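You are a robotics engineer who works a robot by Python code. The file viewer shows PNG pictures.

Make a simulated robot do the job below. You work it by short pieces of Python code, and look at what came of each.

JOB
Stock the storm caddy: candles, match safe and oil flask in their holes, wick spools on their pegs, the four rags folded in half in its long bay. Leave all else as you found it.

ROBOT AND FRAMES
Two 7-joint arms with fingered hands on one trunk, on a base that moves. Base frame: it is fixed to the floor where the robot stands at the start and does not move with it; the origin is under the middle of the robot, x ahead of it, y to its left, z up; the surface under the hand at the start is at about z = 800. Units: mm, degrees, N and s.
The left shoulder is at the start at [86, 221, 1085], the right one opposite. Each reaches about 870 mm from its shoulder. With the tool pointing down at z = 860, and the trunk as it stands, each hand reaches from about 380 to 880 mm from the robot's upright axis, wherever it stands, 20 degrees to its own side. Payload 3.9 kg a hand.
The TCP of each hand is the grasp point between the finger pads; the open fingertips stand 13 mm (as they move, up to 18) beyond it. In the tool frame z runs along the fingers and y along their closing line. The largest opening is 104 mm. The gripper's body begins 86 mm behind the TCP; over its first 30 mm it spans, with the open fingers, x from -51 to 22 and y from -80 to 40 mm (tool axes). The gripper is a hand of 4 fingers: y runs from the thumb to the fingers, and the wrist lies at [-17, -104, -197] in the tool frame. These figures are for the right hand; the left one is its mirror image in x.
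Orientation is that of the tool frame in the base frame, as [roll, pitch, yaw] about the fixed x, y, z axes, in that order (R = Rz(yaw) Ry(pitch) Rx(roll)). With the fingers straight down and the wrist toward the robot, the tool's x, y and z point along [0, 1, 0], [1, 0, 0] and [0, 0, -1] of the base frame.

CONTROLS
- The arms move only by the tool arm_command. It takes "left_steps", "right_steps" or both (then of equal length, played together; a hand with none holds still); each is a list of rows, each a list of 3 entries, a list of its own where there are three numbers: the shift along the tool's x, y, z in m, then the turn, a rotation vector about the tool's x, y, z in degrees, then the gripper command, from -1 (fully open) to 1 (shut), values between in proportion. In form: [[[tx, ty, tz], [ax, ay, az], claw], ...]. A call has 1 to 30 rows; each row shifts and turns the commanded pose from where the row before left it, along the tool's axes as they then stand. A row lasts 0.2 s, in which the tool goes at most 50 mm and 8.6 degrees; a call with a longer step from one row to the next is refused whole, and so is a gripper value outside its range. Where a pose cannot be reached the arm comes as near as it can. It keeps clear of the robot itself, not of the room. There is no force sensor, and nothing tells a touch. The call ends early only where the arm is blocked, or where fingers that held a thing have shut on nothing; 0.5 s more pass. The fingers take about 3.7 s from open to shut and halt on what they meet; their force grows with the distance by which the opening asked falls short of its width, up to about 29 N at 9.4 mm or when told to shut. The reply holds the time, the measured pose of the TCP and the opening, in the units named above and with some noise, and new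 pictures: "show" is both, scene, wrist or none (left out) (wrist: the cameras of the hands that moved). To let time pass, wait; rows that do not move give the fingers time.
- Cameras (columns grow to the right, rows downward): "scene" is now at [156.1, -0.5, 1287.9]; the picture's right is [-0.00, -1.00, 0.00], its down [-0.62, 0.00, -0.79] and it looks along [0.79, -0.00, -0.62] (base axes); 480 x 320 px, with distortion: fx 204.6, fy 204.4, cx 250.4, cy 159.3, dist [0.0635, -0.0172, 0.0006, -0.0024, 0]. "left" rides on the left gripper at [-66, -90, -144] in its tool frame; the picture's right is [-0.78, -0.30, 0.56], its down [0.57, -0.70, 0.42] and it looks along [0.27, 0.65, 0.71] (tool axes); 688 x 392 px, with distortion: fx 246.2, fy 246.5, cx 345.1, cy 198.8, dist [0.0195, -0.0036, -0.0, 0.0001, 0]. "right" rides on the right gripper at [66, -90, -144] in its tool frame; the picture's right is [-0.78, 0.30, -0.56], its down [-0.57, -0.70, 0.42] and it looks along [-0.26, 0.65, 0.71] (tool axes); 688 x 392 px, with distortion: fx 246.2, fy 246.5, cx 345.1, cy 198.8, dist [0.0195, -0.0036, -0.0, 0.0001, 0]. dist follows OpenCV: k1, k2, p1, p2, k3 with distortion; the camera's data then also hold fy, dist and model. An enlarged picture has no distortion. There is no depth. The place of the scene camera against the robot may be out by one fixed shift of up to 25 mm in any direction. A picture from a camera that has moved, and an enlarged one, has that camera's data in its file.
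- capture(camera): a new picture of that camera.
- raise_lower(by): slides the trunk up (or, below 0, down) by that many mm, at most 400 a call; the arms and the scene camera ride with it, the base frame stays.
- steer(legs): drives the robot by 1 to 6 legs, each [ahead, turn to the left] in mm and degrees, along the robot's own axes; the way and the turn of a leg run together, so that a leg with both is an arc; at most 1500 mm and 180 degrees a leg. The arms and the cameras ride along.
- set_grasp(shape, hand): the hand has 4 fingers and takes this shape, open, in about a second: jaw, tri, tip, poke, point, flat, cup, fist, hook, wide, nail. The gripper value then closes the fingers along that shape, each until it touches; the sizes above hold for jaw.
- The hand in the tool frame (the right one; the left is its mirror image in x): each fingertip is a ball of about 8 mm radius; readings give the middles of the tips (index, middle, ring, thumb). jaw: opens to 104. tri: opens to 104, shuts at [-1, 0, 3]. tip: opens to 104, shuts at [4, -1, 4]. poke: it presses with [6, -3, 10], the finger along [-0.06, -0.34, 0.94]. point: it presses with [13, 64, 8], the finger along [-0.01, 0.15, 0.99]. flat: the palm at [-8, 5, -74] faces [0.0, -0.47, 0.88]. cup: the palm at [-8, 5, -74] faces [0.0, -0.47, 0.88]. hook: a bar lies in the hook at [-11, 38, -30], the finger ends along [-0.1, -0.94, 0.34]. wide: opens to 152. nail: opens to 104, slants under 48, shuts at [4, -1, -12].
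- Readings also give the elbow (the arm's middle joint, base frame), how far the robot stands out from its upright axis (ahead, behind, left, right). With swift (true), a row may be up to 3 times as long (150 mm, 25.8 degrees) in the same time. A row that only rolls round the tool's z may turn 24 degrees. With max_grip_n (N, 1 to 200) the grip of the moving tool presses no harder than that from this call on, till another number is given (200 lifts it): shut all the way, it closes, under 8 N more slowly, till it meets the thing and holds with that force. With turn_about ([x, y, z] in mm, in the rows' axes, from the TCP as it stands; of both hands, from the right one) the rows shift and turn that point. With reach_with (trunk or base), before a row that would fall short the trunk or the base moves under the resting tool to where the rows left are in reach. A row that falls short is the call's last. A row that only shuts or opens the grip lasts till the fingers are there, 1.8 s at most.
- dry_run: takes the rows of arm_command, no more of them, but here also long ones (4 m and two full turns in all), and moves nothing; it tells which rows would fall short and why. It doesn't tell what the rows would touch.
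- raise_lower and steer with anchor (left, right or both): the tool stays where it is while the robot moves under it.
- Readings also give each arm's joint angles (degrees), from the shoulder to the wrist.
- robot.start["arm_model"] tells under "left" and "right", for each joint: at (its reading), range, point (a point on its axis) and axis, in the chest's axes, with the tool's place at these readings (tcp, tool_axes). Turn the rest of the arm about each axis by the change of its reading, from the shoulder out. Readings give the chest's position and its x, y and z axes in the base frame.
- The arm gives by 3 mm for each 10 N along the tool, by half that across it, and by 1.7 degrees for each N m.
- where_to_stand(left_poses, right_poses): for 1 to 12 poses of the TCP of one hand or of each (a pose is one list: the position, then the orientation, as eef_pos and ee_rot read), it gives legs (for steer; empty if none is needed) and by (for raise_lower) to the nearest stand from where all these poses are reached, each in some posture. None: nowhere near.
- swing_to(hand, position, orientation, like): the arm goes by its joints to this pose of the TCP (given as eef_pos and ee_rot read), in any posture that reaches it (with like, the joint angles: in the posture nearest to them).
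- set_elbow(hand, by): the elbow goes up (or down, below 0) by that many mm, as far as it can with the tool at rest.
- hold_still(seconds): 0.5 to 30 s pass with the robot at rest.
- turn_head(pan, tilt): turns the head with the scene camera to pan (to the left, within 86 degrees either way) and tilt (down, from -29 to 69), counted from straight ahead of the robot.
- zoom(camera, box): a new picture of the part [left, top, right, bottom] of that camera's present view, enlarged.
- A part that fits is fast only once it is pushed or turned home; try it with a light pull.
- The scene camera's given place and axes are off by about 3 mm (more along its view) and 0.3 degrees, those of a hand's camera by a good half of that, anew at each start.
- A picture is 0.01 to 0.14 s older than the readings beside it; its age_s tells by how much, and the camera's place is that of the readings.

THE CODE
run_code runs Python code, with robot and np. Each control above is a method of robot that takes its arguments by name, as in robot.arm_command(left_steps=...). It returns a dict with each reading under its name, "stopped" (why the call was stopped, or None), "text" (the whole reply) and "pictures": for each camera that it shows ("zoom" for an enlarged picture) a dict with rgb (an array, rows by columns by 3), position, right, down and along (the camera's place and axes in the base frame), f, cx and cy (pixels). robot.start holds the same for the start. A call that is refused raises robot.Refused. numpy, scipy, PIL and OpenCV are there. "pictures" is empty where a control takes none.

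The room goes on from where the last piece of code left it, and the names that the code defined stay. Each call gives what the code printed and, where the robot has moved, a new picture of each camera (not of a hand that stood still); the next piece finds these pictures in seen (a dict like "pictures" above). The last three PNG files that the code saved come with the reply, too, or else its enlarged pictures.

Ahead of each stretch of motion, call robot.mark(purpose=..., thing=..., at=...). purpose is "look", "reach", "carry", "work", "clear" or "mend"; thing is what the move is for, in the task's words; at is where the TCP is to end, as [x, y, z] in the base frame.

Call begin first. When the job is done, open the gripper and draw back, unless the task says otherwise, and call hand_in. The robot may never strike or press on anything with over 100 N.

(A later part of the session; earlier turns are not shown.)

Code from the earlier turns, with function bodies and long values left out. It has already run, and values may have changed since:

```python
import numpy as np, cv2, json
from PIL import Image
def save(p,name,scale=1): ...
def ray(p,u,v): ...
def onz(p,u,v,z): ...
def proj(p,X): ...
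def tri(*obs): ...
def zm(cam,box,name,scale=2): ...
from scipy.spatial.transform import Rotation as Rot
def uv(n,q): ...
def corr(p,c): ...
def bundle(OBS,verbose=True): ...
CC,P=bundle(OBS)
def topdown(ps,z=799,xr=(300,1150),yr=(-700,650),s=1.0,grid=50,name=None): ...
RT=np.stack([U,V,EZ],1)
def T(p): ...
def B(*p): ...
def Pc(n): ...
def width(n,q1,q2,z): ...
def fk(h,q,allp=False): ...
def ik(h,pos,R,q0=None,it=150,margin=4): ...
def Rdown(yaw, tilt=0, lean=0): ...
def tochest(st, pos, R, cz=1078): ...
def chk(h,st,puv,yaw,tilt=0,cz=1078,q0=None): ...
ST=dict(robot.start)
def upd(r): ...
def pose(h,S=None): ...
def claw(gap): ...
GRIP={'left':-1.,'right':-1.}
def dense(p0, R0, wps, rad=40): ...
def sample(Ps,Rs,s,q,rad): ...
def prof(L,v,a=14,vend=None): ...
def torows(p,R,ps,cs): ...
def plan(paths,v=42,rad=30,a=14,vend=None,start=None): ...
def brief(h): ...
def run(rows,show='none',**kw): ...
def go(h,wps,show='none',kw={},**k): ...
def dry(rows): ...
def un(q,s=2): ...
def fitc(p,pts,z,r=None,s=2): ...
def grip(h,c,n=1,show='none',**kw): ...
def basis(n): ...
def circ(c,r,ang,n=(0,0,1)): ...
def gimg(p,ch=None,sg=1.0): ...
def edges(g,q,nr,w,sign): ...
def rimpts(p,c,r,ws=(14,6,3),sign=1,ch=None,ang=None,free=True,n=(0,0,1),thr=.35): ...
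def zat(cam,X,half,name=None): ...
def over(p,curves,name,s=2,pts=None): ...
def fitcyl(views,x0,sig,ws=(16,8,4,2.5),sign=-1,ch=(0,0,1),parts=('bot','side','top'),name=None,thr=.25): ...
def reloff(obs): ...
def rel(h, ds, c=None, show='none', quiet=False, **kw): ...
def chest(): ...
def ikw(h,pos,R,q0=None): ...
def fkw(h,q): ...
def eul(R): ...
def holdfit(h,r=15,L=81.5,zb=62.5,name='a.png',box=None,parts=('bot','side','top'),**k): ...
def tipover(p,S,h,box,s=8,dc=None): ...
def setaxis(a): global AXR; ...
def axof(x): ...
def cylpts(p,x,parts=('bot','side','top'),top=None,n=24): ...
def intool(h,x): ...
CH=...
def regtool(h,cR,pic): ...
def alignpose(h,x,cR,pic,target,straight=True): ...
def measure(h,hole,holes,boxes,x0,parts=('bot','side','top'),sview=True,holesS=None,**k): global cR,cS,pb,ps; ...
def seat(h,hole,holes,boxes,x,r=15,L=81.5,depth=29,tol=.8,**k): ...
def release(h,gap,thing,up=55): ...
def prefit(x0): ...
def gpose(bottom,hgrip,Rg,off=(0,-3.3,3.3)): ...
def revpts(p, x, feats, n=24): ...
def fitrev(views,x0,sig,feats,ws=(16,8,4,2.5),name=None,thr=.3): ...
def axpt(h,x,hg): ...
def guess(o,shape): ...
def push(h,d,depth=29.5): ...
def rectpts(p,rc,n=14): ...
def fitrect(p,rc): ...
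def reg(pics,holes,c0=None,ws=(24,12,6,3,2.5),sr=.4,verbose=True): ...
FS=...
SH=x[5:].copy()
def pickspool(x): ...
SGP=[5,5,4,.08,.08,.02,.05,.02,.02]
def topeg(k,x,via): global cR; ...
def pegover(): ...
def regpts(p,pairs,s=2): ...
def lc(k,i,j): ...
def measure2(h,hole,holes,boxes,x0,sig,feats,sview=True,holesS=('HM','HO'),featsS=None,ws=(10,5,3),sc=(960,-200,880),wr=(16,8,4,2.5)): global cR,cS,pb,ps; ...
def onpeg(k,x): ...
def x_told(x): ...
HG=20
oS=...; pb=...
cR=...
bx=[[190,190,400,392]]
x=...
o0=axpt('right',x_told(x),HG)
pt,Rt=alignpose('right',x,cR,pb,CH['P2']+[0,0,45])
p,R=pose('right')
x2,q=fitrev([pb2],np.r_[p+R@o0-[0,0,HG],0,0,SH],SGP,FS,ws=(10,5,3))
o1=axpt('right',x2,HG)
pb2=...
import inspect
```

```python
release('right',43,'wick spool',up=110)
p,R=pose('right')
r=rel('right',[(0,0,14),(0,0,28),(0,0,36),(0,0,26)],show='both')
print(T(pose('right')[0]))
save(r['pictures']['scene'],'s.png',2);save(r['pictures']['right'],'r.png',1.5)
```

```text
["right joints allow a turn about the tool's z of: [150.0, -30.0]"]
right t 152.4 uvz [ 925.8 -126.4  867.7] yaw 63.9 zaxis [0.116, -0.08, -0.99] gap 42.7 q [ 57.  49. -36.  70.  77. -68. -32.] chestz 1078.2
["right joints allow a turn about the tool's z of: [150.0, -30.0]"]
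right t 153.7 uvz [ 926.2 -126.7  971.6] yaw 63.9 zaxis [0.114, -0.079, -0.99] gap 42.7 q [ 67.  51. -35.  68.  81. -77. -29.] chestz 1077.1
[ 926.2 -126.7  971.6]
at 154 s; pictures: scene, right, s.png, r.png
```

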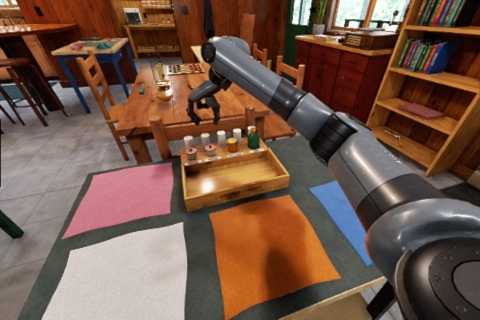

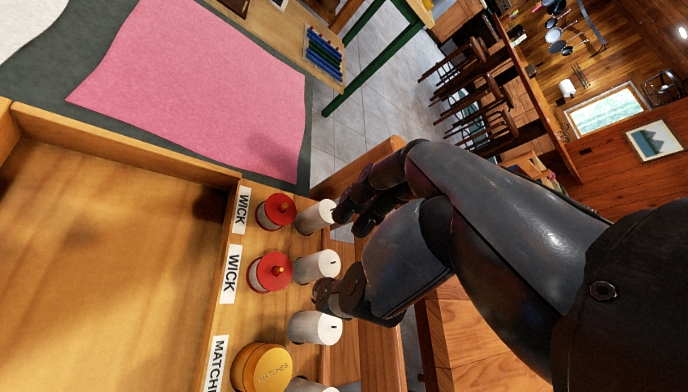

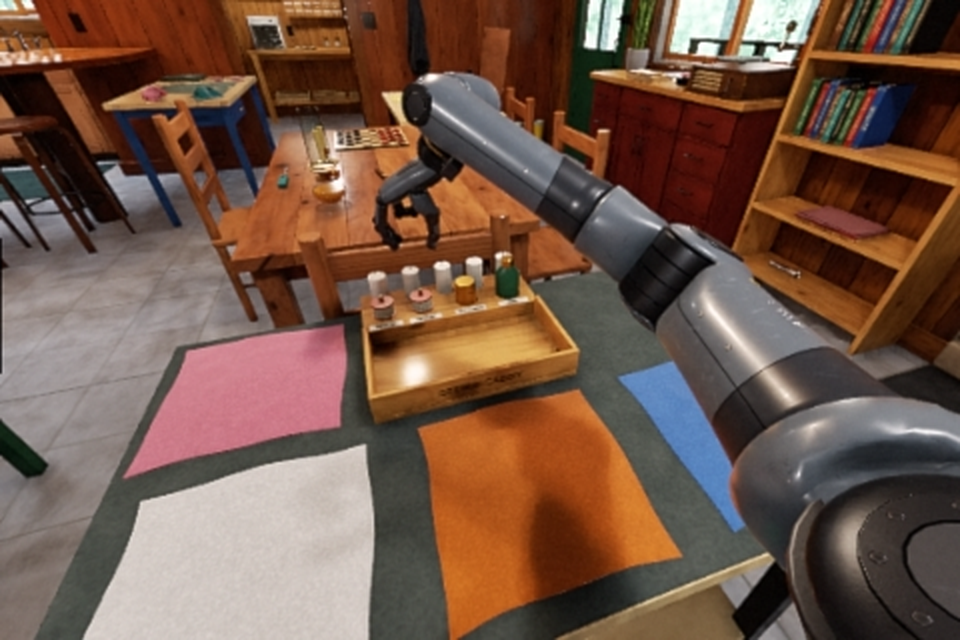

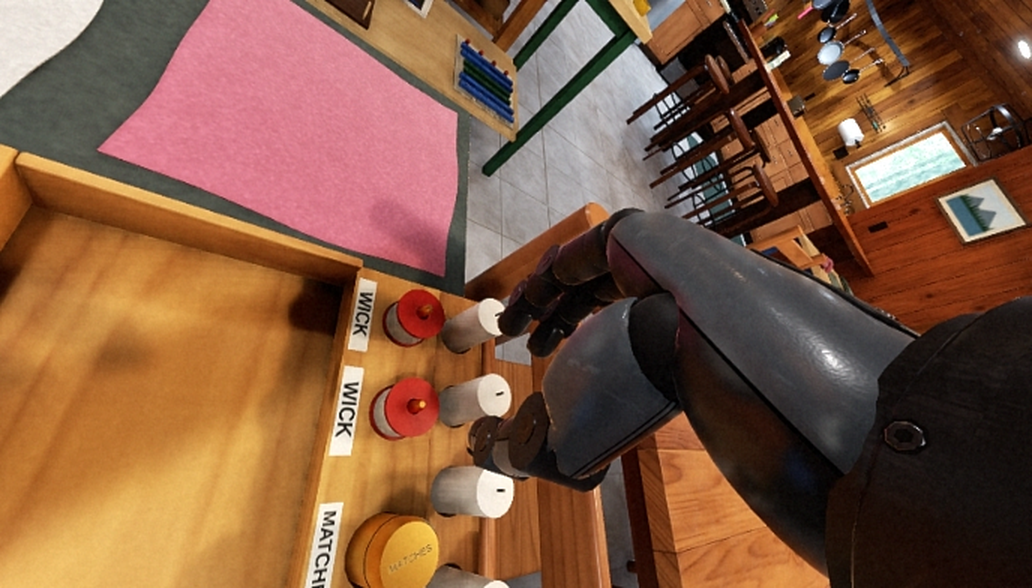

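```python
def tdu(ps,z=804,ur=(390,1030),vr=(-720,320),s=1.2,grid=50,name=None):
    us=np.arange(ur[1],ur[0],-1/s);vs=np.arange(vr[1],vr[0],-1/s)
    U,V=np.meshgrid(us,vs,indexing='ij');G=np.stack([U.ravel(),V.ravel(),np.full(U.size,float(z))],1)@RT.T
    out=np.zeros(U.shape+(3,),np.uint8)
    for p in ps:
        q=proj(p,G);h,w=p['rgb'].shape[:2]
        dep=((G-p['position'])@p['along']);cs=dep/np.linalg.norm(G-p['position'],axis=1)
        ok=((q[:,0]>=0)&(q[:,0]<=w-1)&(q[:,1]>=0)&(q[:,1]<=h-1)&(cs>0.45)).reshape(U.shape)
        im=cv2.remap(np.asarray(p['rgb']).astype(np.uint8),q[:,0].reshape(U.shape).astype(np.float32),q[:,1].reshape(U.shape).astype(np.float32),cv2.INTER_CUBIC)
        out[ok]=im[ok]
    raw=out.copy()
    if grid:
        o2=out.copy()
        for x in range(int(np.ceil(ur[0]/grid)*grid),int(ur[1]),grid):
            r=int((ur[1]-x)*s);cv2.line(o2,(0,r),(out.shape[1],r),(255,255,255),1)
        for y in range(int(np.ceil(vr[0]/grid)*grid),int(vr[1]),grid):
            c=int((vr[1]-y)*s);cv2.line(o2,(c,0),(c,out.shape[0]),(255,255,255),1)
        out=cv2.addWeighted(out,.75,o2,.25,0)
        for x in range(int(np.ceil(ur[0]/grid)*grid),int(ur[1]),grid):
            cv2.putText(out,str(x),(2,int((ur[1]-x)*s)-2),0,.4,(255,255,0),1)
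        for y in range(int(np.ceil(vr[0]/grid)*grid),int(vr[1]),grid):
            cv2.putText(out,str(y),(int((vr[1]-y)*s)+2,12),0,.4,(255,255,0),1)
    if name: Image.fromarray(out).save(name)
    return raw
print(CC)
print(B(100,0,0),RT@[100,0,0])
CS2=np.r_[B(-1,-8,-4),.29,-.08,.1]
def sc(p): return corr(corr(p,CC['S']),CS2)
ps=robot.capture(camera='scene')['pictures']['scene']
pl=robot.capture(camera='left')['pictures']['left']
pr=robot.capture(camera='right')['pictures']['right']
tdu([sc(ps)],name='td_s.png');tdu([pl],name='td_l.png');tdu([pr],name='td_r.png');
```

```text
{'L0': array([ 0.6, -0.1,  1.3, -0.1,  0.3,  0.3]), 'R0': array([-0.1,  0.2, -0.5, -0. , -0.3,  0. ]), 'S': array([ -9.5,  -1.6, -16.1,   0. ,   0.1,  -0.3])}
[96.1 27.6  0. ] [96.1 27.6  0. ]
at 154 s; pictures: td_s.png, td_l.png, td_r.png
```

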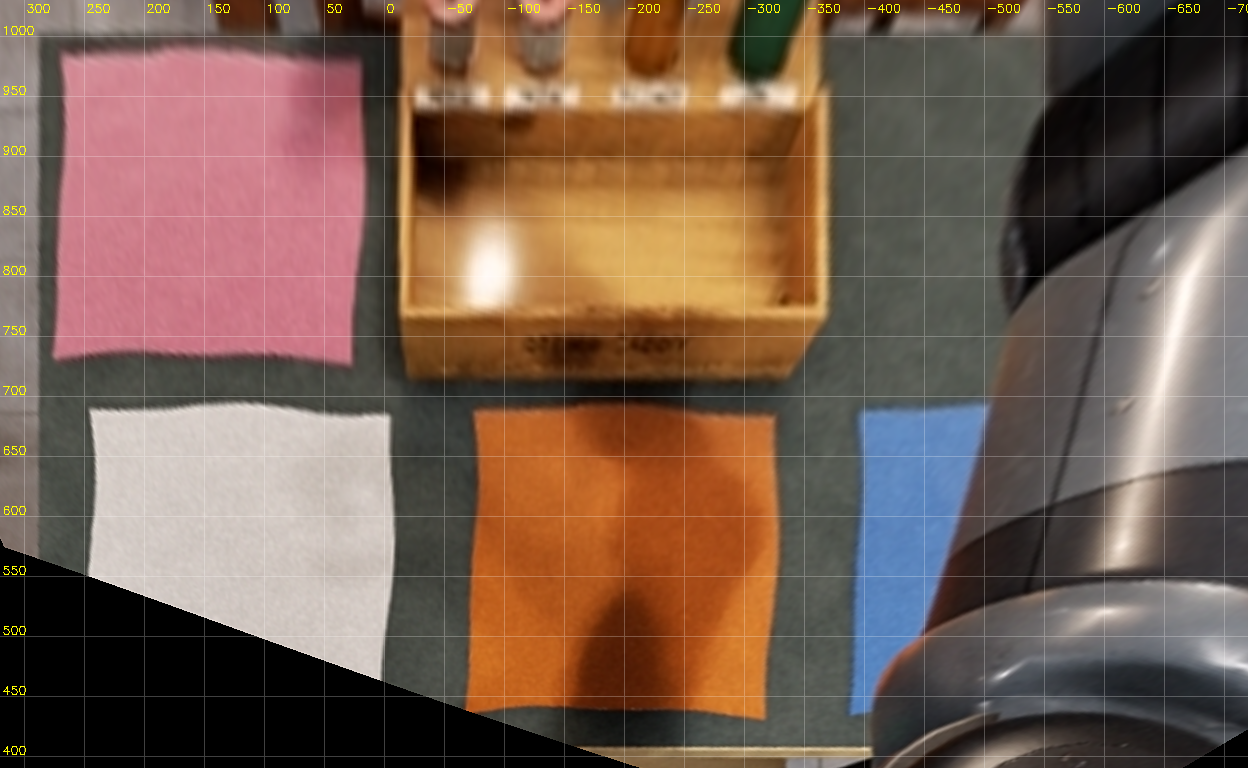

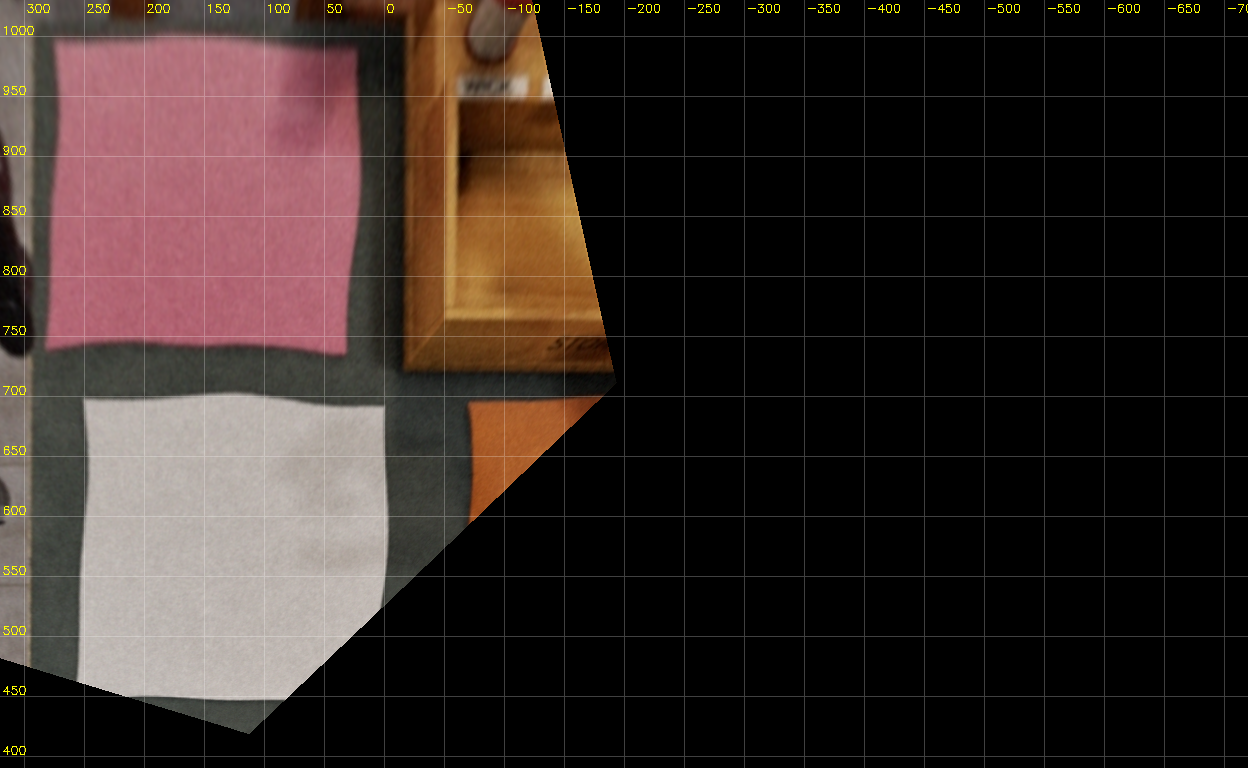

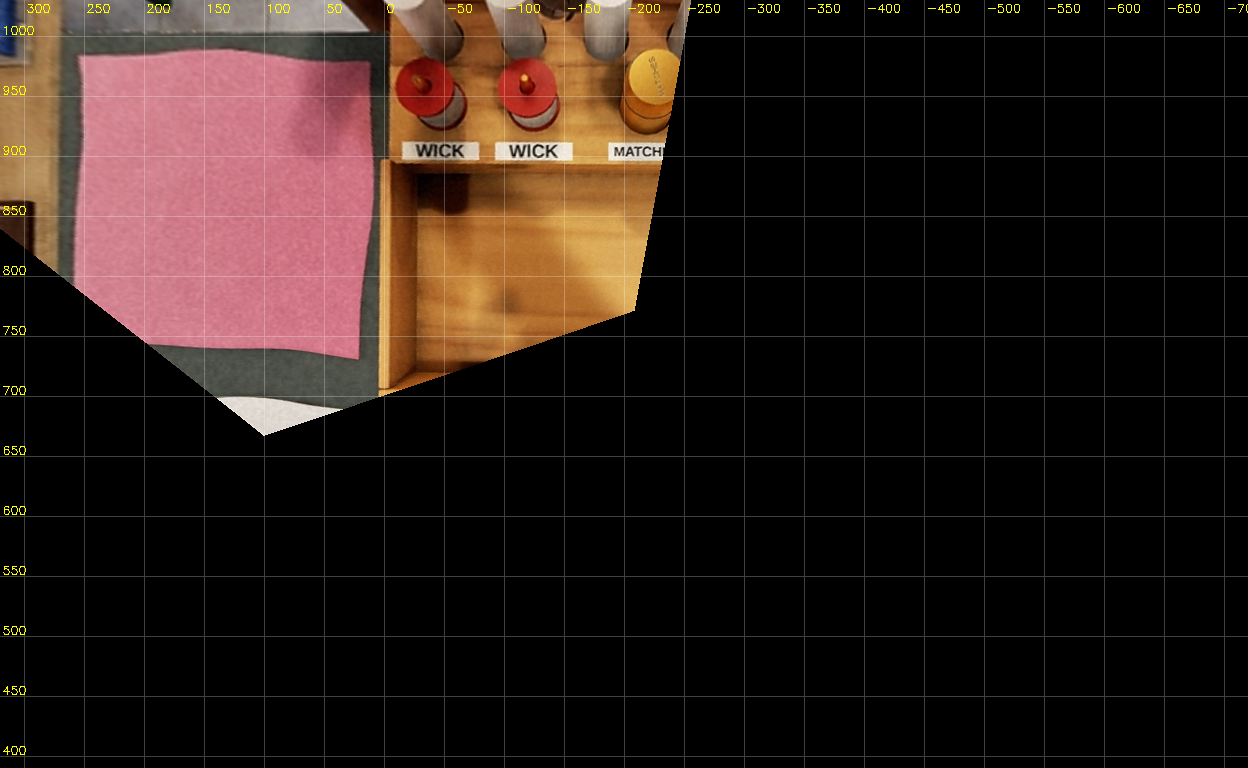

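```python
HW=98
def two(u,v,z,tilt=1.5,c=None,hw=None,yaw=0):
    hw=HW if hw is None else hw
    d=np.array([-np.sin(np.radians(yaw)),np.cos(np.radians(yaw))])*hw
    return {'left':(B(u+d[0],v+d[1],z),Rdown(yaw,tilt),c),'right':(B(u-d[0],v-d[1],z),Rdown(yaw,tilt),c)}
def drylong(seq):
    rows={}
    for h in('left','right'):
        p,R=pose(h);out=[]
        for w in seq:
            q,Rn=w[h][:2]
            out.append([(R.T@(q-p)/1000).tolist(),np.degrees(Rot.from_matrix(R.T@Rn).as_rotvec()).tolist(),GRIP[h]]);p,R=q,Rn
        rows[h+'_steps']=out
    r=robot.dry_run(**rows);print(r['text']);return r
seq=[two(565,124,900),two(565,124,815),two(565,124,930),two(640,60,1000),two(860,-178,1000,10),two(868,-178,925,10),two(765,-178,835,5),two(780,-178,930)]
drylong(seq);
seq=[two(860,146,900),two(860,146,815),two(860,146,1000),two(860,-178,1000,10),two(868,-178,925,10),two(765,-178,835,5),two(780,-178,930),two(563,-197,900),two(563,-197,815),two(563,-197,950),two(650,-197,1000)]
drylong(seq);
```

```text
right hand would fall short: row 3 (row 3: joint 4, 6 at its end (1 is at the shoulder); short by 20.0 mm and 0.0 degrees; another posture of the arm reaches the last pose; with reach_with the robot looks for a place from which the rows are in reach)
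left fingertips at the last pose, as now bent (base frame): [[802.0, 137.0, 926.0], [798.0, 157.0, 926.0], [756.0, 164.0, 983.0], [742.0, 129.0, 926.0]]
right fingertips at the last pose, as now bent (base frame): [[851.0, -34.0, 927.0], [857.0, -53.0, 927.0], [826.0, -82.0, 985.0], [797.0, -59.0, 926.0]]
left hand would fall short: row 9, 10 (row 9: the arm would meet the other arm; short by 19.0 mm and 0.0 degrees; another posture of the arm reaches the last pose; with reach_with the robot looks for a place from which the rows are in reach)
right hand would fall short: row 8, 9, 10, 11 (row 8: joint 4, 6 at its end (1 is at the shoulder); short by 87.0 mm and 0.0 degrees; another posture of the arm reaches the last pose; with reach_with the robot looks for a place from which the rows are in reach)
left fingertips at the last pose, as now bent (base frame): [[683.0, 83.0, 996.0], [678.0, 103.0, 996.0], [636.0, 110.0, 1053.0], [623.0, 75.0, 996.0]]
right fingertips at the last pose, as now bent (base frame): [[731.0, -88.0, 997.0], [737.0, -107.0, 997.0], [706.0, -136.0, 1055.0], [677.0, -113.0, 996.0]]
at 154 s; pictures: scene
```

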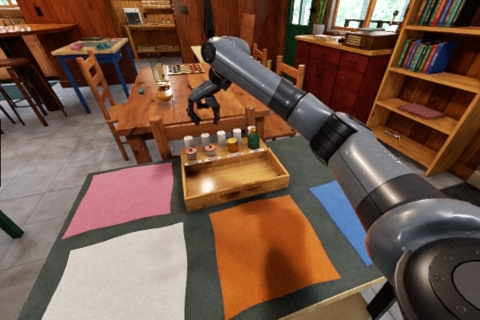

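```python
def basest():
    x,y,hd=ST['robot x, y, heading'];t=T(np.array([x,y,0]));return (t[0],t[1],hd-16)
print(basest())
QN={'left':np.array(ST['left_joint angles']),'right':np.array(ST['left_joint angles'])}
print(ST['left_joint angles'],ST['right_joint angles'])
def chk(st,seq,cz=1078,show=True):
    ok=True
    for h in('left','right'):
        q=np.array([34,71,-12,143,69,-92,51.]) if h=='left' else np.array([34,71,-12,135,69,-85,51.])
        for w in seq:
            p,R=tochest(st,w[h][0],w[h][1],cz);q,e=ik(h,p,R,q0=q,margin=2)
            if show: print(h,T(w[h][0]).round(),q.round(),round(e,1))
            ok&=e<1
    return ok
def ragseq(u,v): return [two(u,v,880),two(u,v,815),two(u+10,v,930),two(u+50,v,990)]
bay=[two(860,-178,1000,10),two(868,-178,925,10),two(765,-178,835,5)]
chk(basest(),ragseq(565,124)+bay)
```

```text
(np.float64(149.94408341341324), np.float64(-41.95547460476845), 14.0)
[34.7, 71.0, -11.6, 142.7, 69.3, -91.7, 51.1] [67.3, 51.1, -35.1, 67.7, 80.9, -76.8, -29.2]
left [565. 222. 880.] [  12.   28.  -19.  142.   21. -102.   28.] 0.2
left [565. 222. 815.] [  3.  29. -23. 139.  15. -90.  26.] 0.0
left [575. 222. 930.] [  22.   26.  -15.  141.   26. -111.   29.] 0.2
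left [615. 222. 990.] [  37.   33.  -14.  133.   38. -113.   36.] 0.0
left [ 860.  -80. 1000.] [ 84.  -3. -46.  56.  27. -77.  51.] 0.1
left [868. -80. 925.] [ 78.  -4. -51.  53.  23. -70.  54.] 0.2
left [765. -80. 835.] [ 58.   2. -57.  81.  14. -82.  61.] 0.0
right [565.  26. 880.] [  62.   46.  -69.  142.   39. -113.  110.] 6.3
right [565.  26. 815.] [  57.   47.  -80.  140.   27. -106.  112.] 0.0
right [575.  26. 930.] [  70.   49.  -64.  142.   52. -113.  110.] 7.1
right [615.  26. 990.] [  74.   52.  -55.  137.   59. -112.  103.] 0.1
right [ 860. -276. 1000.] [ 48.  93. -41. 111.  61. -61.  56.] 0.0
right [ 868. -276.  925.] [ 41.  90. -45. 110.  51. -54.  61.] 0.2
right [ 765. -276.  835.] [ 24. 102. -47. 127.  39. -46.  80.] 0.1
at 154 s; pictures: none, as the robot has not moved
```

```python
robot.mark(purpose='reach',thing='rag (pink)',at=B(860,46,870).round().tolist())
c=claw(40)
rows=plan({'right':[(B(872,20,962),Rdown(15,1.5),c),(B(860,44,870),Rdown(0,1.5),c)],
           'left':[(B(835,250,945),Rdown(0,1.5),c),(B(867,249,870),Rdown(0,1.5),c)]})
dry(rows)
r=run(rows,show='both')
P=r['pictures']
tdu([P['left']],ur=(700,1030),vr=(-40,320),s=2,name='td_l.png');tdu([P['right']],ur=(700,1030),vr=(-40,320),s=2,name='td_r.png');
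print(ST['left_fingertips'],ST['right_fingertips'])
```

```text
12 rows: every row is in reach
left fingertips at the last pose, as now bent (base frame): [[795.0, 477.0, 866.0], [791.0, 497.0, 866.0], [749.0, 505.0, 923.0], [735.0, 469.0, 865.0]]
right fingertips at the last pose, as now bent (base frame): [[840.0, 296.0, 866.0], [845.0, 277.0, 867.0], [814.0, 248.0, 925.0], [785.0, 271.0, 866.0]]
["left joints allow a turn about the tool's z of: [50.0, -30.0]", "right joints allow a turn about the tool's z of: [40.0, -100.0]"]
right t 156.6 uvz [860.2  43.9 869.4] yaw 0.1 zaxis [0.028, -0.002, -1.0] gap 40.6 q [ 62.  33. -53.  84.  32. -84.  69.] chestz 1077.8
left t 156.6 uvz [867.2 248.7 868.9] yaw 0.0 zaxis [0.024, -0.003, -1.0] gap 40.3 q [ 64.  33. -48.  69.  49. -64.  29.] chestz 1077.8
[[-9.5, 28.5, 3.4], [10.9, 28.1, 4.0], [30.3, -7.9, -54.0], [0.0, -29.0, 2.8]] [[9.0, 28.3, 4.2], [-10.5, 27.7, 3.8], [-30.0, -6.9, -54.9], [-0.2, -29.7, 3.1]]
at 157 s; pictures: scene, right, left, td_l.png, td_r.png
```

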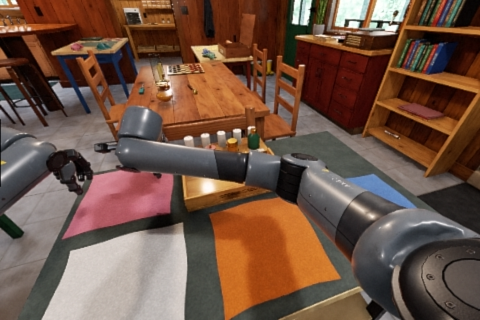

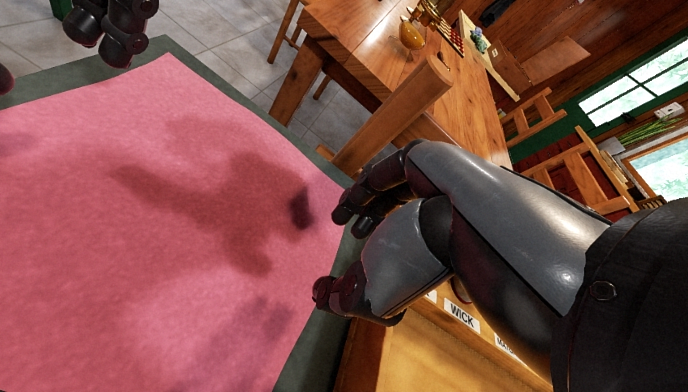

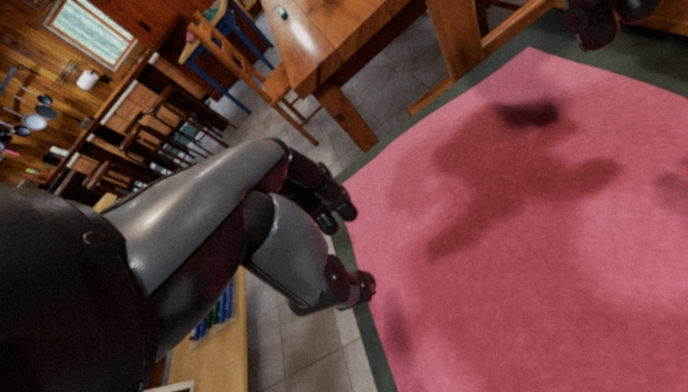

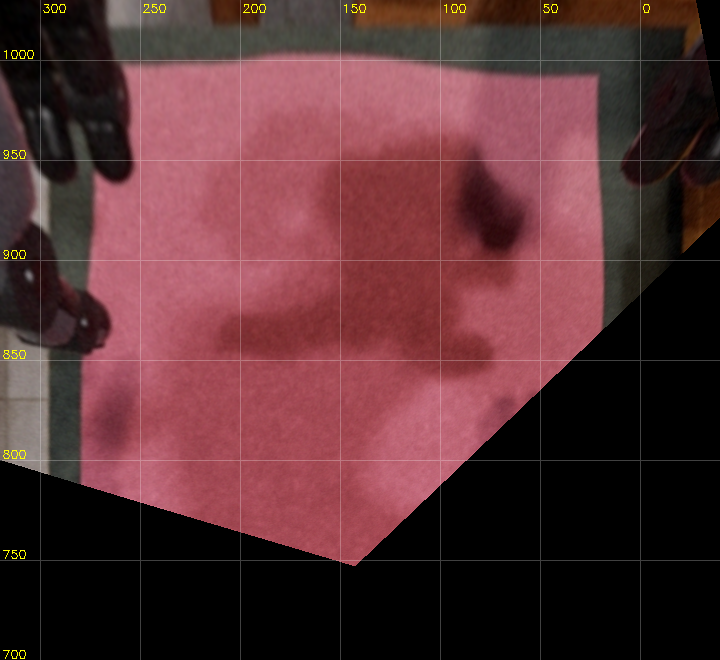

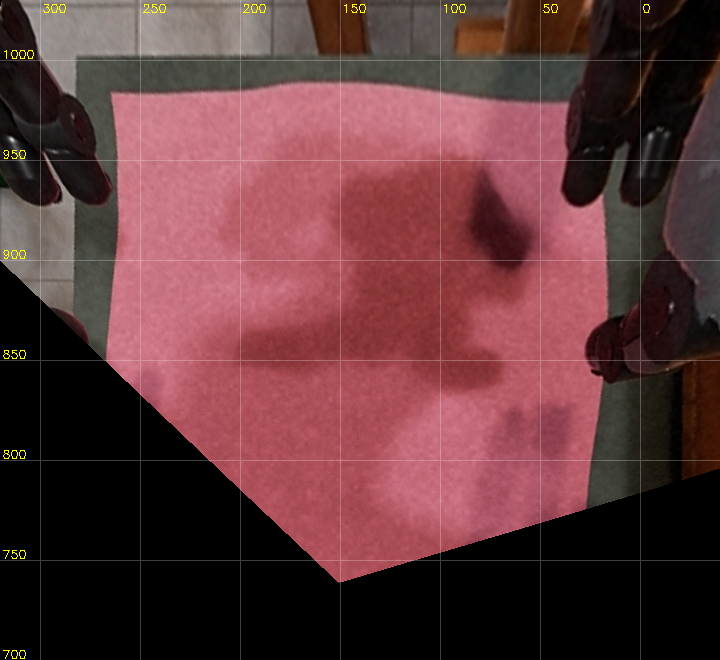

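```python
def tips(h):
    p,R=pose(h);return np.array([p+R@np.array(t) for t in ST[h+'_fingertips']])
PL=robot.capture(camera='left')['pictures']['left'];PR=robot.capture(camera='right')['pictures']['right']
def mk(p,box,pts,name,sc=5):
    im=np.asarray(p['rgb']).astype(np.uint8)[box[1]:box[3],box[0]:box[2]]
    im=(255*(im/255.)**.6).astype(np.uint8)
    im=cv2.resize(im,None,fx=sc,fy=sc,interpolation=cv2.INTER_CUBIC)
    for X in pts:
        q=proj(p,X)[0];d=(X-p['position'])@p['along'];rr=8*p['f']/d*sc
        c=(int((q[0]-box[0]+.5)*sc),int((q[1]-box[1]+.5)*sc));cv2.circle(im,c,int(rr),(0,255,0),1);cv2.circle(im,c,2,(0,255,0),-1)
    if name: Image.fromarray(im).save(name)
    return im
a=mk(PR,(0,0,180,110),tips('left')[[0,1,3]],None);b=mk(PL,(508,0,688,110),tips('right')[[0,1,3]],None)
Image.fromarray(np.vstack([a,b])).save('a.png')
a=mk(PR,(280,170,420,330),tips('right')[[0,1,3]],None);b=mk(PL,(270,170,410,330),tips('left')[[0,1,3]],None)
Image.fromarray(np.hstack([a,b])).save('b.png')
```

```text
at 157 s; pictures: a.png, b.png
```

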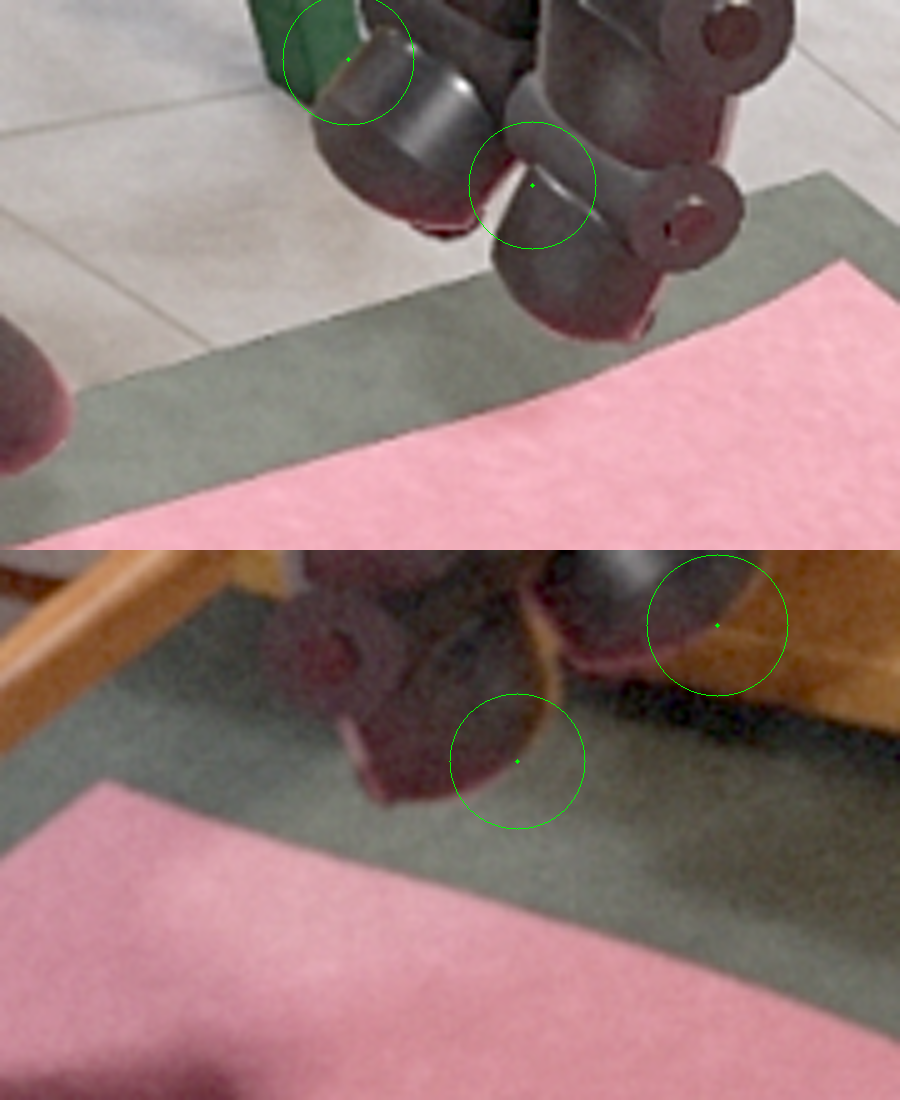

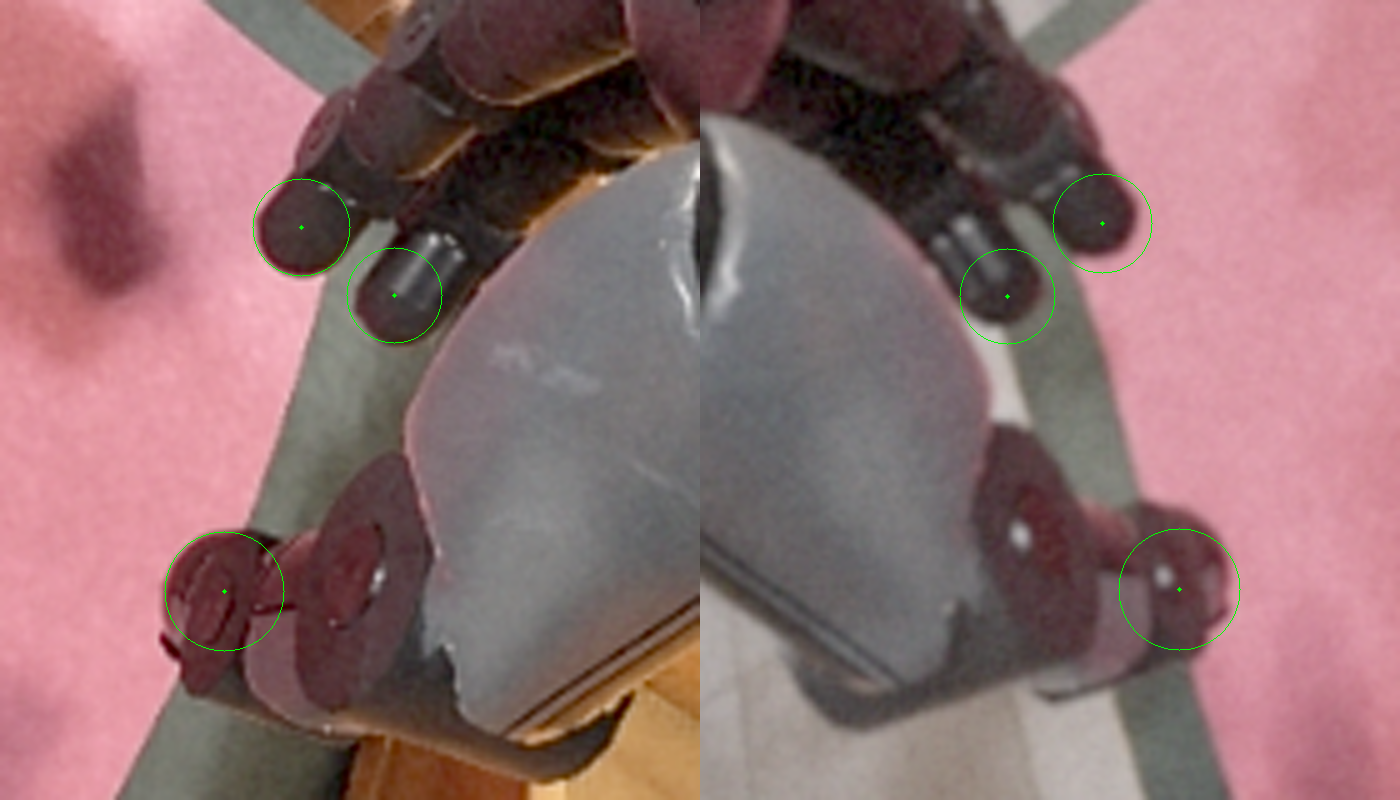

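```python
from scipy.optimize import least_squares
tl=tips('left');tr=tips('right')
def res(d): return np.r_[proj(PR,tl[0]-d)[0]-[570/5-.5,275/5-.5],proj(PR,tl[1]-d)[0]-[405/5-.5,160/5-.5],proj(PL,tr[0]+d)[0]-[508+462/5-.5,178/5-.5]]
s=least_squares(res,[0,0,0]);print(T(s.x),s.fun)
def edges(p,z,col,ur,vr,s=2):
    im=tdu([p],z=z,ur=ur,vr=vr,s=s,grid=0).astype(float)
    if col=='pink': m=(im[...,0]>1.35*im[...,1])&(im[...,2]>.95*im[...,1])&(im[...,0]>100)
    elif col=='white': m=(im.min(2)>125)
    elif col=='orange': m=(im[...,0]>1.5*im[...,1])&(im[...,0]>2.5*im[...,2])&(im[...,0]>70)
    elif col=='blue': m=(im[...,2]>1.4*im[...,0])&(im[...,2]>80)
    m=cv2.morphologyEx(m.astype(np.uint8),cv2.MORPH_OPEN,np.ones((3,3)))
    n,lab,st,_=cv2.connectedComponentsWithStats(m);m=lab==1+np.argmax(st[1:,4])
    def ue(v):
        i=np.nonzero(m[:,int((vr[1]-v)*s)])[0];return (round(ur[1]-(i[-1]+.5)/s,1),round(ur[1]-(i[0]-.5)/s,1)) if len(i) else None
    def ve(u):
        i=np.nonzero(m[int((ur[1]-u)*s)])[0];return (round(vr[1]-(i[-1]+.5)/s,1),round(vr[1]-(i[0]-.5)/s,1)) if len(i) else None
    return ue,ve
for nm,p,z in(('S',sc(ps),804),('L0',pl,804),('R0',pr,804),('R',PR,800.5),('L',PL,808)):
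    ue,ve=edges(p,z,'pink',(700,1030),(-5,300))
    print(nm,'u',[(v,*map(float,ue(v))) for v in(45,70,145,220,245)],'\n   v',[(u,*map(float,ve(u))) for u in(780,860,890,930)])
```

```text
[1.4 5.5 8.1] [ 0.9  0.7 -1.3  0.1  0.5  0.6]
S u [(45, 726.2, 979.8), (70, 729.8, 984.8), (145, 732.2, 993.2), (220, 735.2, 990.2), (245, 734.2, 987.8)] 
   v [(780, 23.2, 274.2), (860, 14.8, 272.2), (890, 14.8, 269.8), (930, 17.8, 267.8)]
L0 u [(45, 734.8, 985.2), (70, 739.2, 989.2), (145, 741.8, 1002.2), (220, 744.8, 998.8), (245, 743.8, 996.2)] 
   v [(780, 29.8, 280.2), (860, 20.8, 278.2), (890, 19.2, 275.8), (930, 21.8, 272.8)]
R0 u [(45, 734.2, 978.8), (70, 738.2, 981.8), (145, 740.2, 990.2), (220, 761.2, 985.2), (245, 780.8, 984.8)] 
   v [(780, 18.8, 244.2), (860, 9.2, 256.8), (890, 8.2, 255.2), (930, 11.2, 253.2)]
R u [(45, 770.2, 983.2), (70, 762.8, 984.8), (145, 740.2, 993.8), (220, 803.2, 989.2), (245, 826.8, 987.8)] 
   v [(780, 25.2, 195.8), (860, 25.2, 269.8), (890, 14.2, 266.8), (930, 16.2, 264.2)]
L u [(45, 841.2, 988.8), (70, 817.2, 989.8), (145, 748.2, 999.2), (220, 770.2, 995.2), (245, 777.8, 994.2)] 
   v [(780, 109.2, 252.2), (860, 25.8, 265.8), (890, 21.2, 275.2), (930, 22.8, 272.2)]
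at 157 s; pictures: none, as the robot has not moved
```

```python
robot.mark(purpose='reach',thing='rag (pink)',at=B(858,44,811).round().tolist())
def avgpose(n=4):
    out={'left':[],'right':[]};ft={'left':[],'right':[]}
    for i in range(n):
        r=robot.capture(camera='scene')
        if 'left_eef_pos' not in r: return None
        for h in out: out[h].append(T(np.array(r[h+'_eef_pos'])));ft[h].append(r[h+'_fingertips'])
    return {h:(np.mean(out[h],0),np.mean(ft[h],0)) for h in out}
print(avgpose())
rows=plan({'right':[(B(858.5,44,811),Rdown(0,1.0))],'left':[(B(868,248,819),Rdown(0,1.0))]},v=20,a=10,vend=3)
r=run(rows,show='both')
print(avgpose())
P=r['pictures'];save(P['left'],'l.png',1.5);save(P['right'],'r.png',1.5)
```

```text
None
["left joints allow a turn about the tool's z of: [40.0, -30.0]", "right joints allow a turn about the tool's z of: [40.0, -100.0]"]
right t 158.3 uvz [857.2  44.5 811.2] yaw 0.3 zaxis [0.017, 0.0, -1.0] gap 40.6 q [ 58.  32. -57.  82.  29. -78.  71.] chestz 1078.3
left t 158.3 uvz [868.3 248.4 820. ] yaw 0.1 zaxis [0.019, 0.002, -1.0] gap 40.6 q [ 62.  31. -50.  66.  46. -60.  29.] chestz 1078.3
None
at 158 s; pictures: scene, right, left, l.png, r.png
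```

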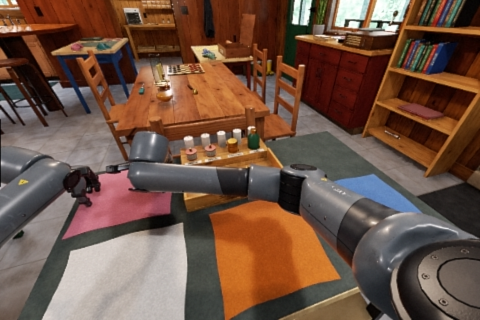

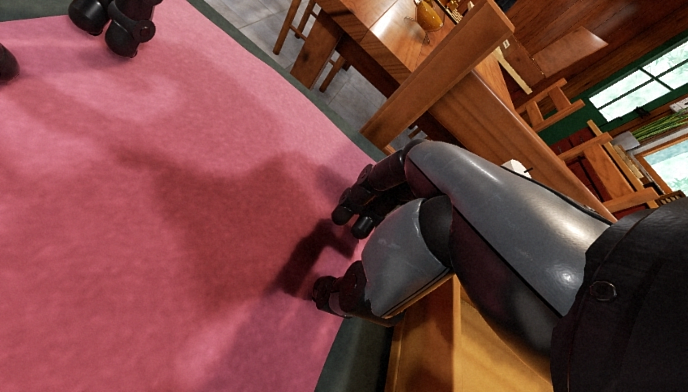

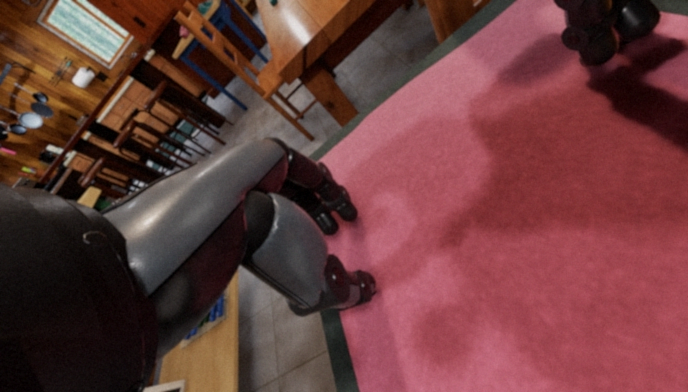

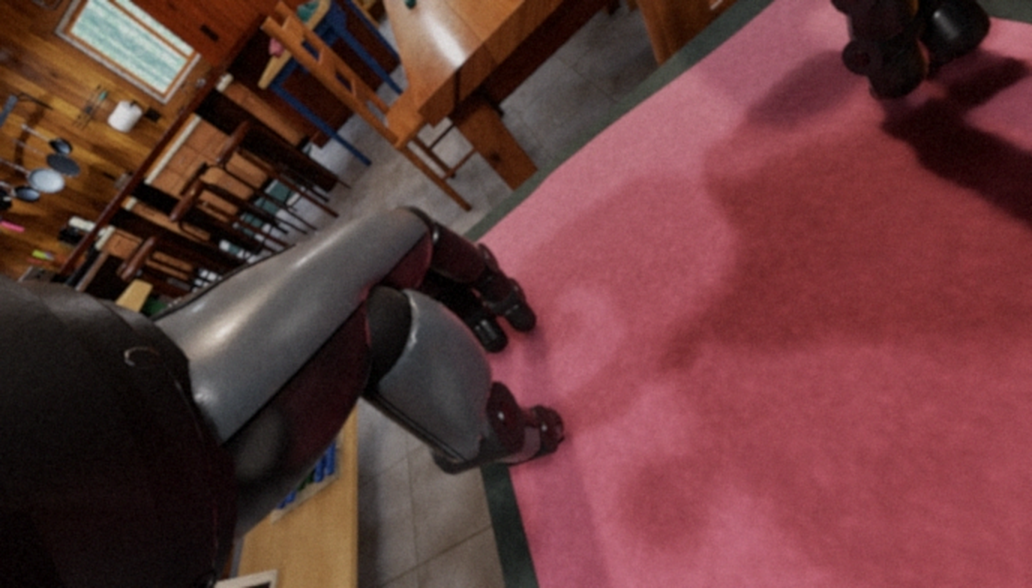

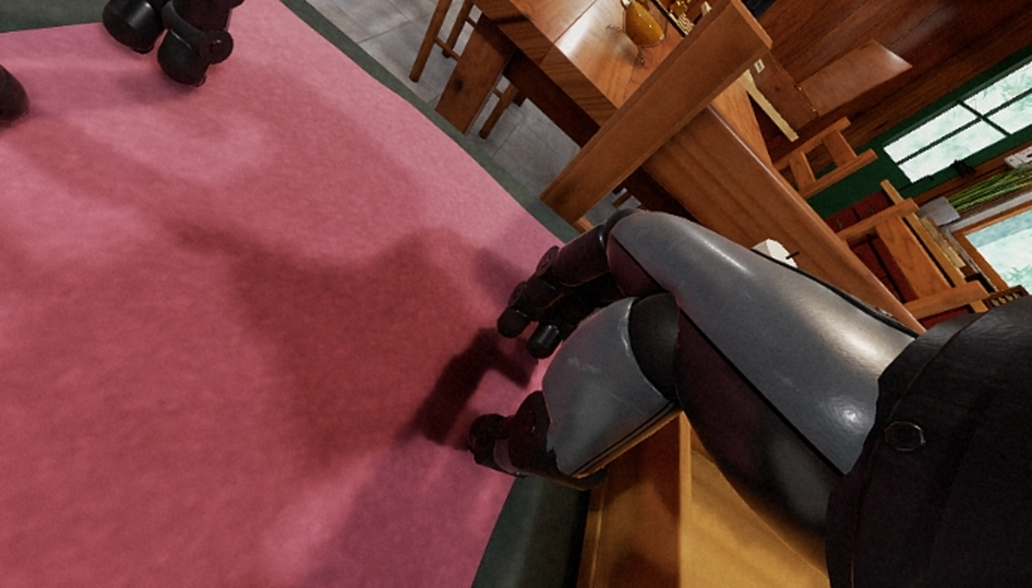

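```python
print(ST['left_fingertips'],ST['right_fingertips'])
def gam(p,name,sc=1.5,g=.6):
    im=(255*(np.asarray(p['rgb'])/255.)**g).astype(np.uint8);im=cv2.resize(im,None,fx=sc,fy=sc,interpolation=cv2.INTER_CUBIC)
    if name: Image.fromarray(im).save(name)
    return im
a=robot.zoom(camera='left',box=[508,0,688,120])['pictures']['zoom'];b=robot.zoom(camera='right',box=[0,0,180,120])['pictures']['zoom']
gam(a,'a.png');gam(b,'b.png')
# stereo between hover and now, per hand, on the rag's edges
PL2=robot.capture(camera='left')['pictures']['left'];PR2=robot.capture(camera='right')['pictures']['right']
for nm,p1,p2 in(('R',PR,PR2),('L',PL,PL2)):
  for z in(794,798,802,806,810):
    o=[]
    for p in(p1,p2):
        ue,ve=edges(p,z,'pink',(700,1030),(-5,300));o.append([ue(v)[1] for v in((120,145,170))])
    print(nm,z,np.array(o[0])-o[1],o[1])
```

```text
[[-9.5, 28.5, 3.4], [10.9, 28.1, 4.0], [30.3, -7.9, -54.0], [0.0, -29.0, 2.8]] [[9.0, 28.3, 4.2], [-10.5, 27.7, 3.8], [-30.0, -6.9, -54.9], [-0.2, -29.7, 3.1]]
R 794 [-1.  -2.  -2.4] [np.float64(999.8), np.float64(1002.8), np.float64(1003.2)]
R 798 [ 0.4 -0.6 -1. ] [np.float64(993.8), np.float64(996.8), np.float64(997.2)]
R 802 [2.4 1.  1. ] [np.float64(987.8), np.float64(991.2), np.float64(990.8)]
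R 806 [4. 3. 3.] [np.float64(981.8), np.float64(984.8), np.float64(984.8)]
R 810 [5.4 4.4 4.4] [np.float64(975.8), np.float64(978.8), np.float64(978.8)]
L 794 [-3.6 -5.  -4. ] [np.float64(1016.8), np.float64(1020.2), np.float64(1019.2)]
L 798 [-2.6 -3.4 -3. ] [np.float64(1010.8), np.float64(1014.2), np.float64(1013.8)]
L 802 [-2. -3. -2.] [np.float64(1005.2), np.float64(1008.8), np.float64(1008.2)]
L 806 [-0.4 -1.  -0.4] [np.float64(999.2), np.float64(1002.8), np.float64(1002.2)]
L 810 [1.4 1.  0.4] [np.float64(992.8), np.float64(996.2), np.float64(996.8)]
at 158 s; pictures: a.png, b.png
```

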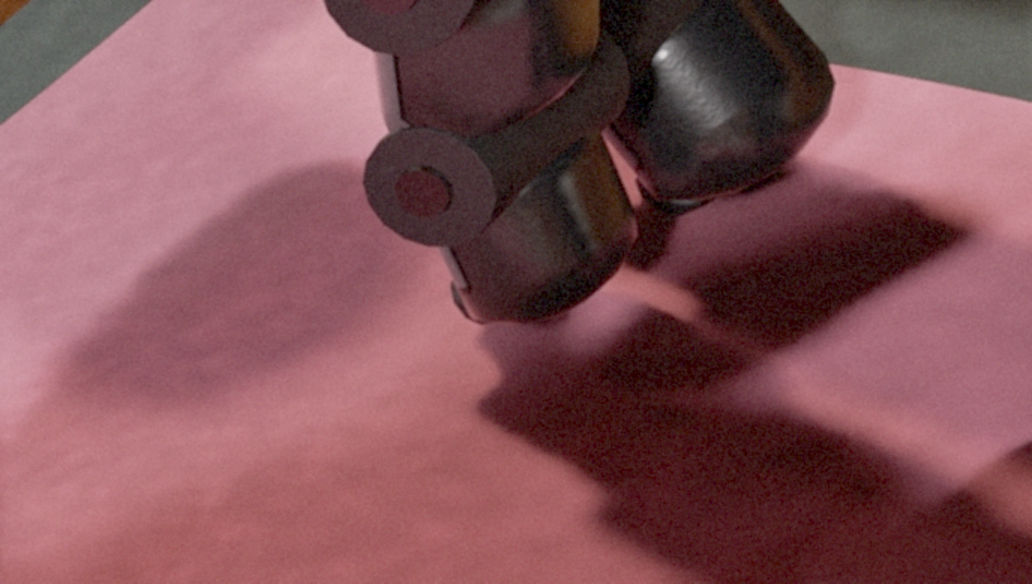

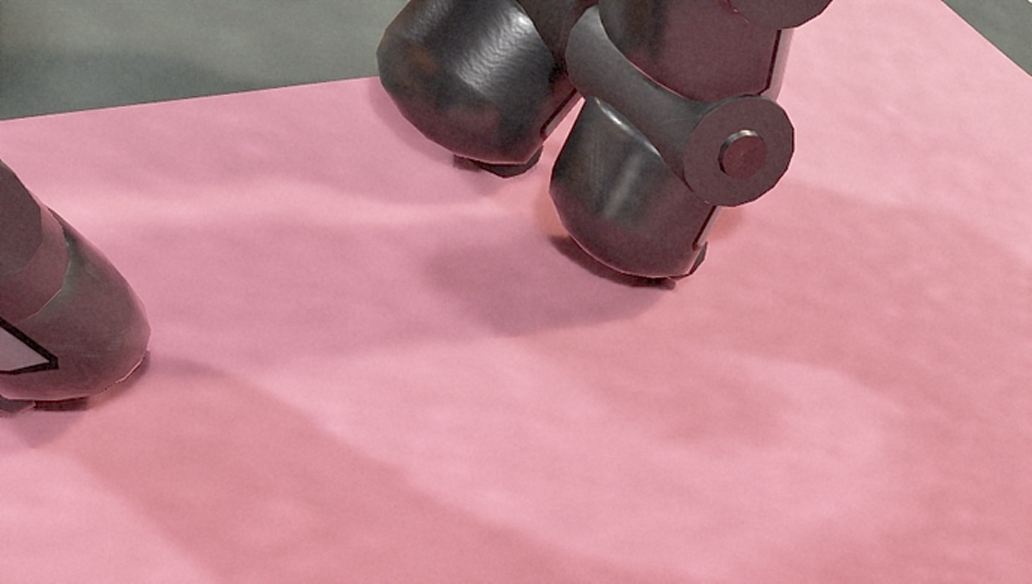

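```python
def rel2(dl,dr,c=None,show='none',**kw):
    rows={}
    for h,ds in(('left',dl),('right',dr)):
        R=pose(h)[1];rows[h+'_steps']=[[(R.T@B(*d)/1000).tolist(),[0,0,0],GRIP[h] if c is None else c] for d in ds]
    return run(rows,show,**kw)
r=rel2([(0,0,-1),(0,0,-1)],[(2,0,-2),(0,0,-2.5)])
print(ST['left_fingertips'],ST['right_fingertips'])
```

```text
["left joints allow a turn about the tool's z of: [40.0, -30.0]", "right joints allow a turn about the tool's z of: [40.0, -100.0]"]
left t 159.2 uvz [867.2 248.5 819.5] yaw -0.0 zaxis [0.021, 0.002, -1.0] gap 40.6 q [ 61.  30. -50.  65.  46. -59.  29.] chestz 1078.2
right t 159.2 uvz [858.8  44.5 810.8] yaw 0.2 zaxis [0.016, 0.002, -1.0] gap 41.3 q [ 58.  32. -57.  81.  29. -78.  71.] chestz 1078.2
[[-9.5, 28.5, 3.4], [11.1, 28.9, 3.8], [30.3, -7.9, -54.0], [0.0, -27.7, 3.9]] [[9.0, 28.3, 4.2], [-10.5, 27.7, 3.8], [-30.0, -6.9, -54.9], [-0.3, -30.9, 2.8]]
at 159 s; pictures: scene
```

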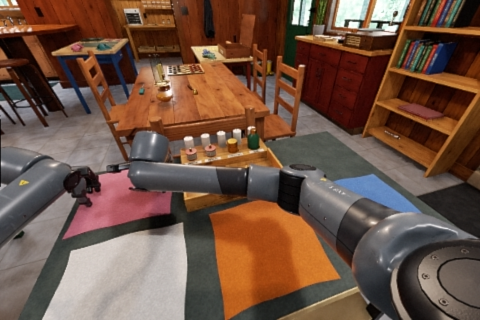

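```python
a=robot.zoom(camera='left',box=[548,0,688,110])['pictures']['zoom'];b=robot.zoom(camera='right',box=[0,0,180,120])['pictures']['zoom']
c_=robot.zoom(camera='right',box=[250,180,410,330])['pictures']['zoom']
gam(a,'a.png');gam(b,'b.png');gam(c_,'c.png',g=.5);
print(np.array([T(x) for x in tips('right')]),np.array([T(x) for x in tips('left')]))
```

```text
[[887.2  53.6 807.1]
 [886.6  34.1 807.4]
 [851.2  14.4 865.5]
 [828.   44.1 807.5]] [[895.8 239.  816.7]
 [896.2 259.6 816.3]
 [858.2 278.7 873.4]
 [839.6 248.5 815. ]]
at 159 s; pictures: a.png, b.png, c.png
```

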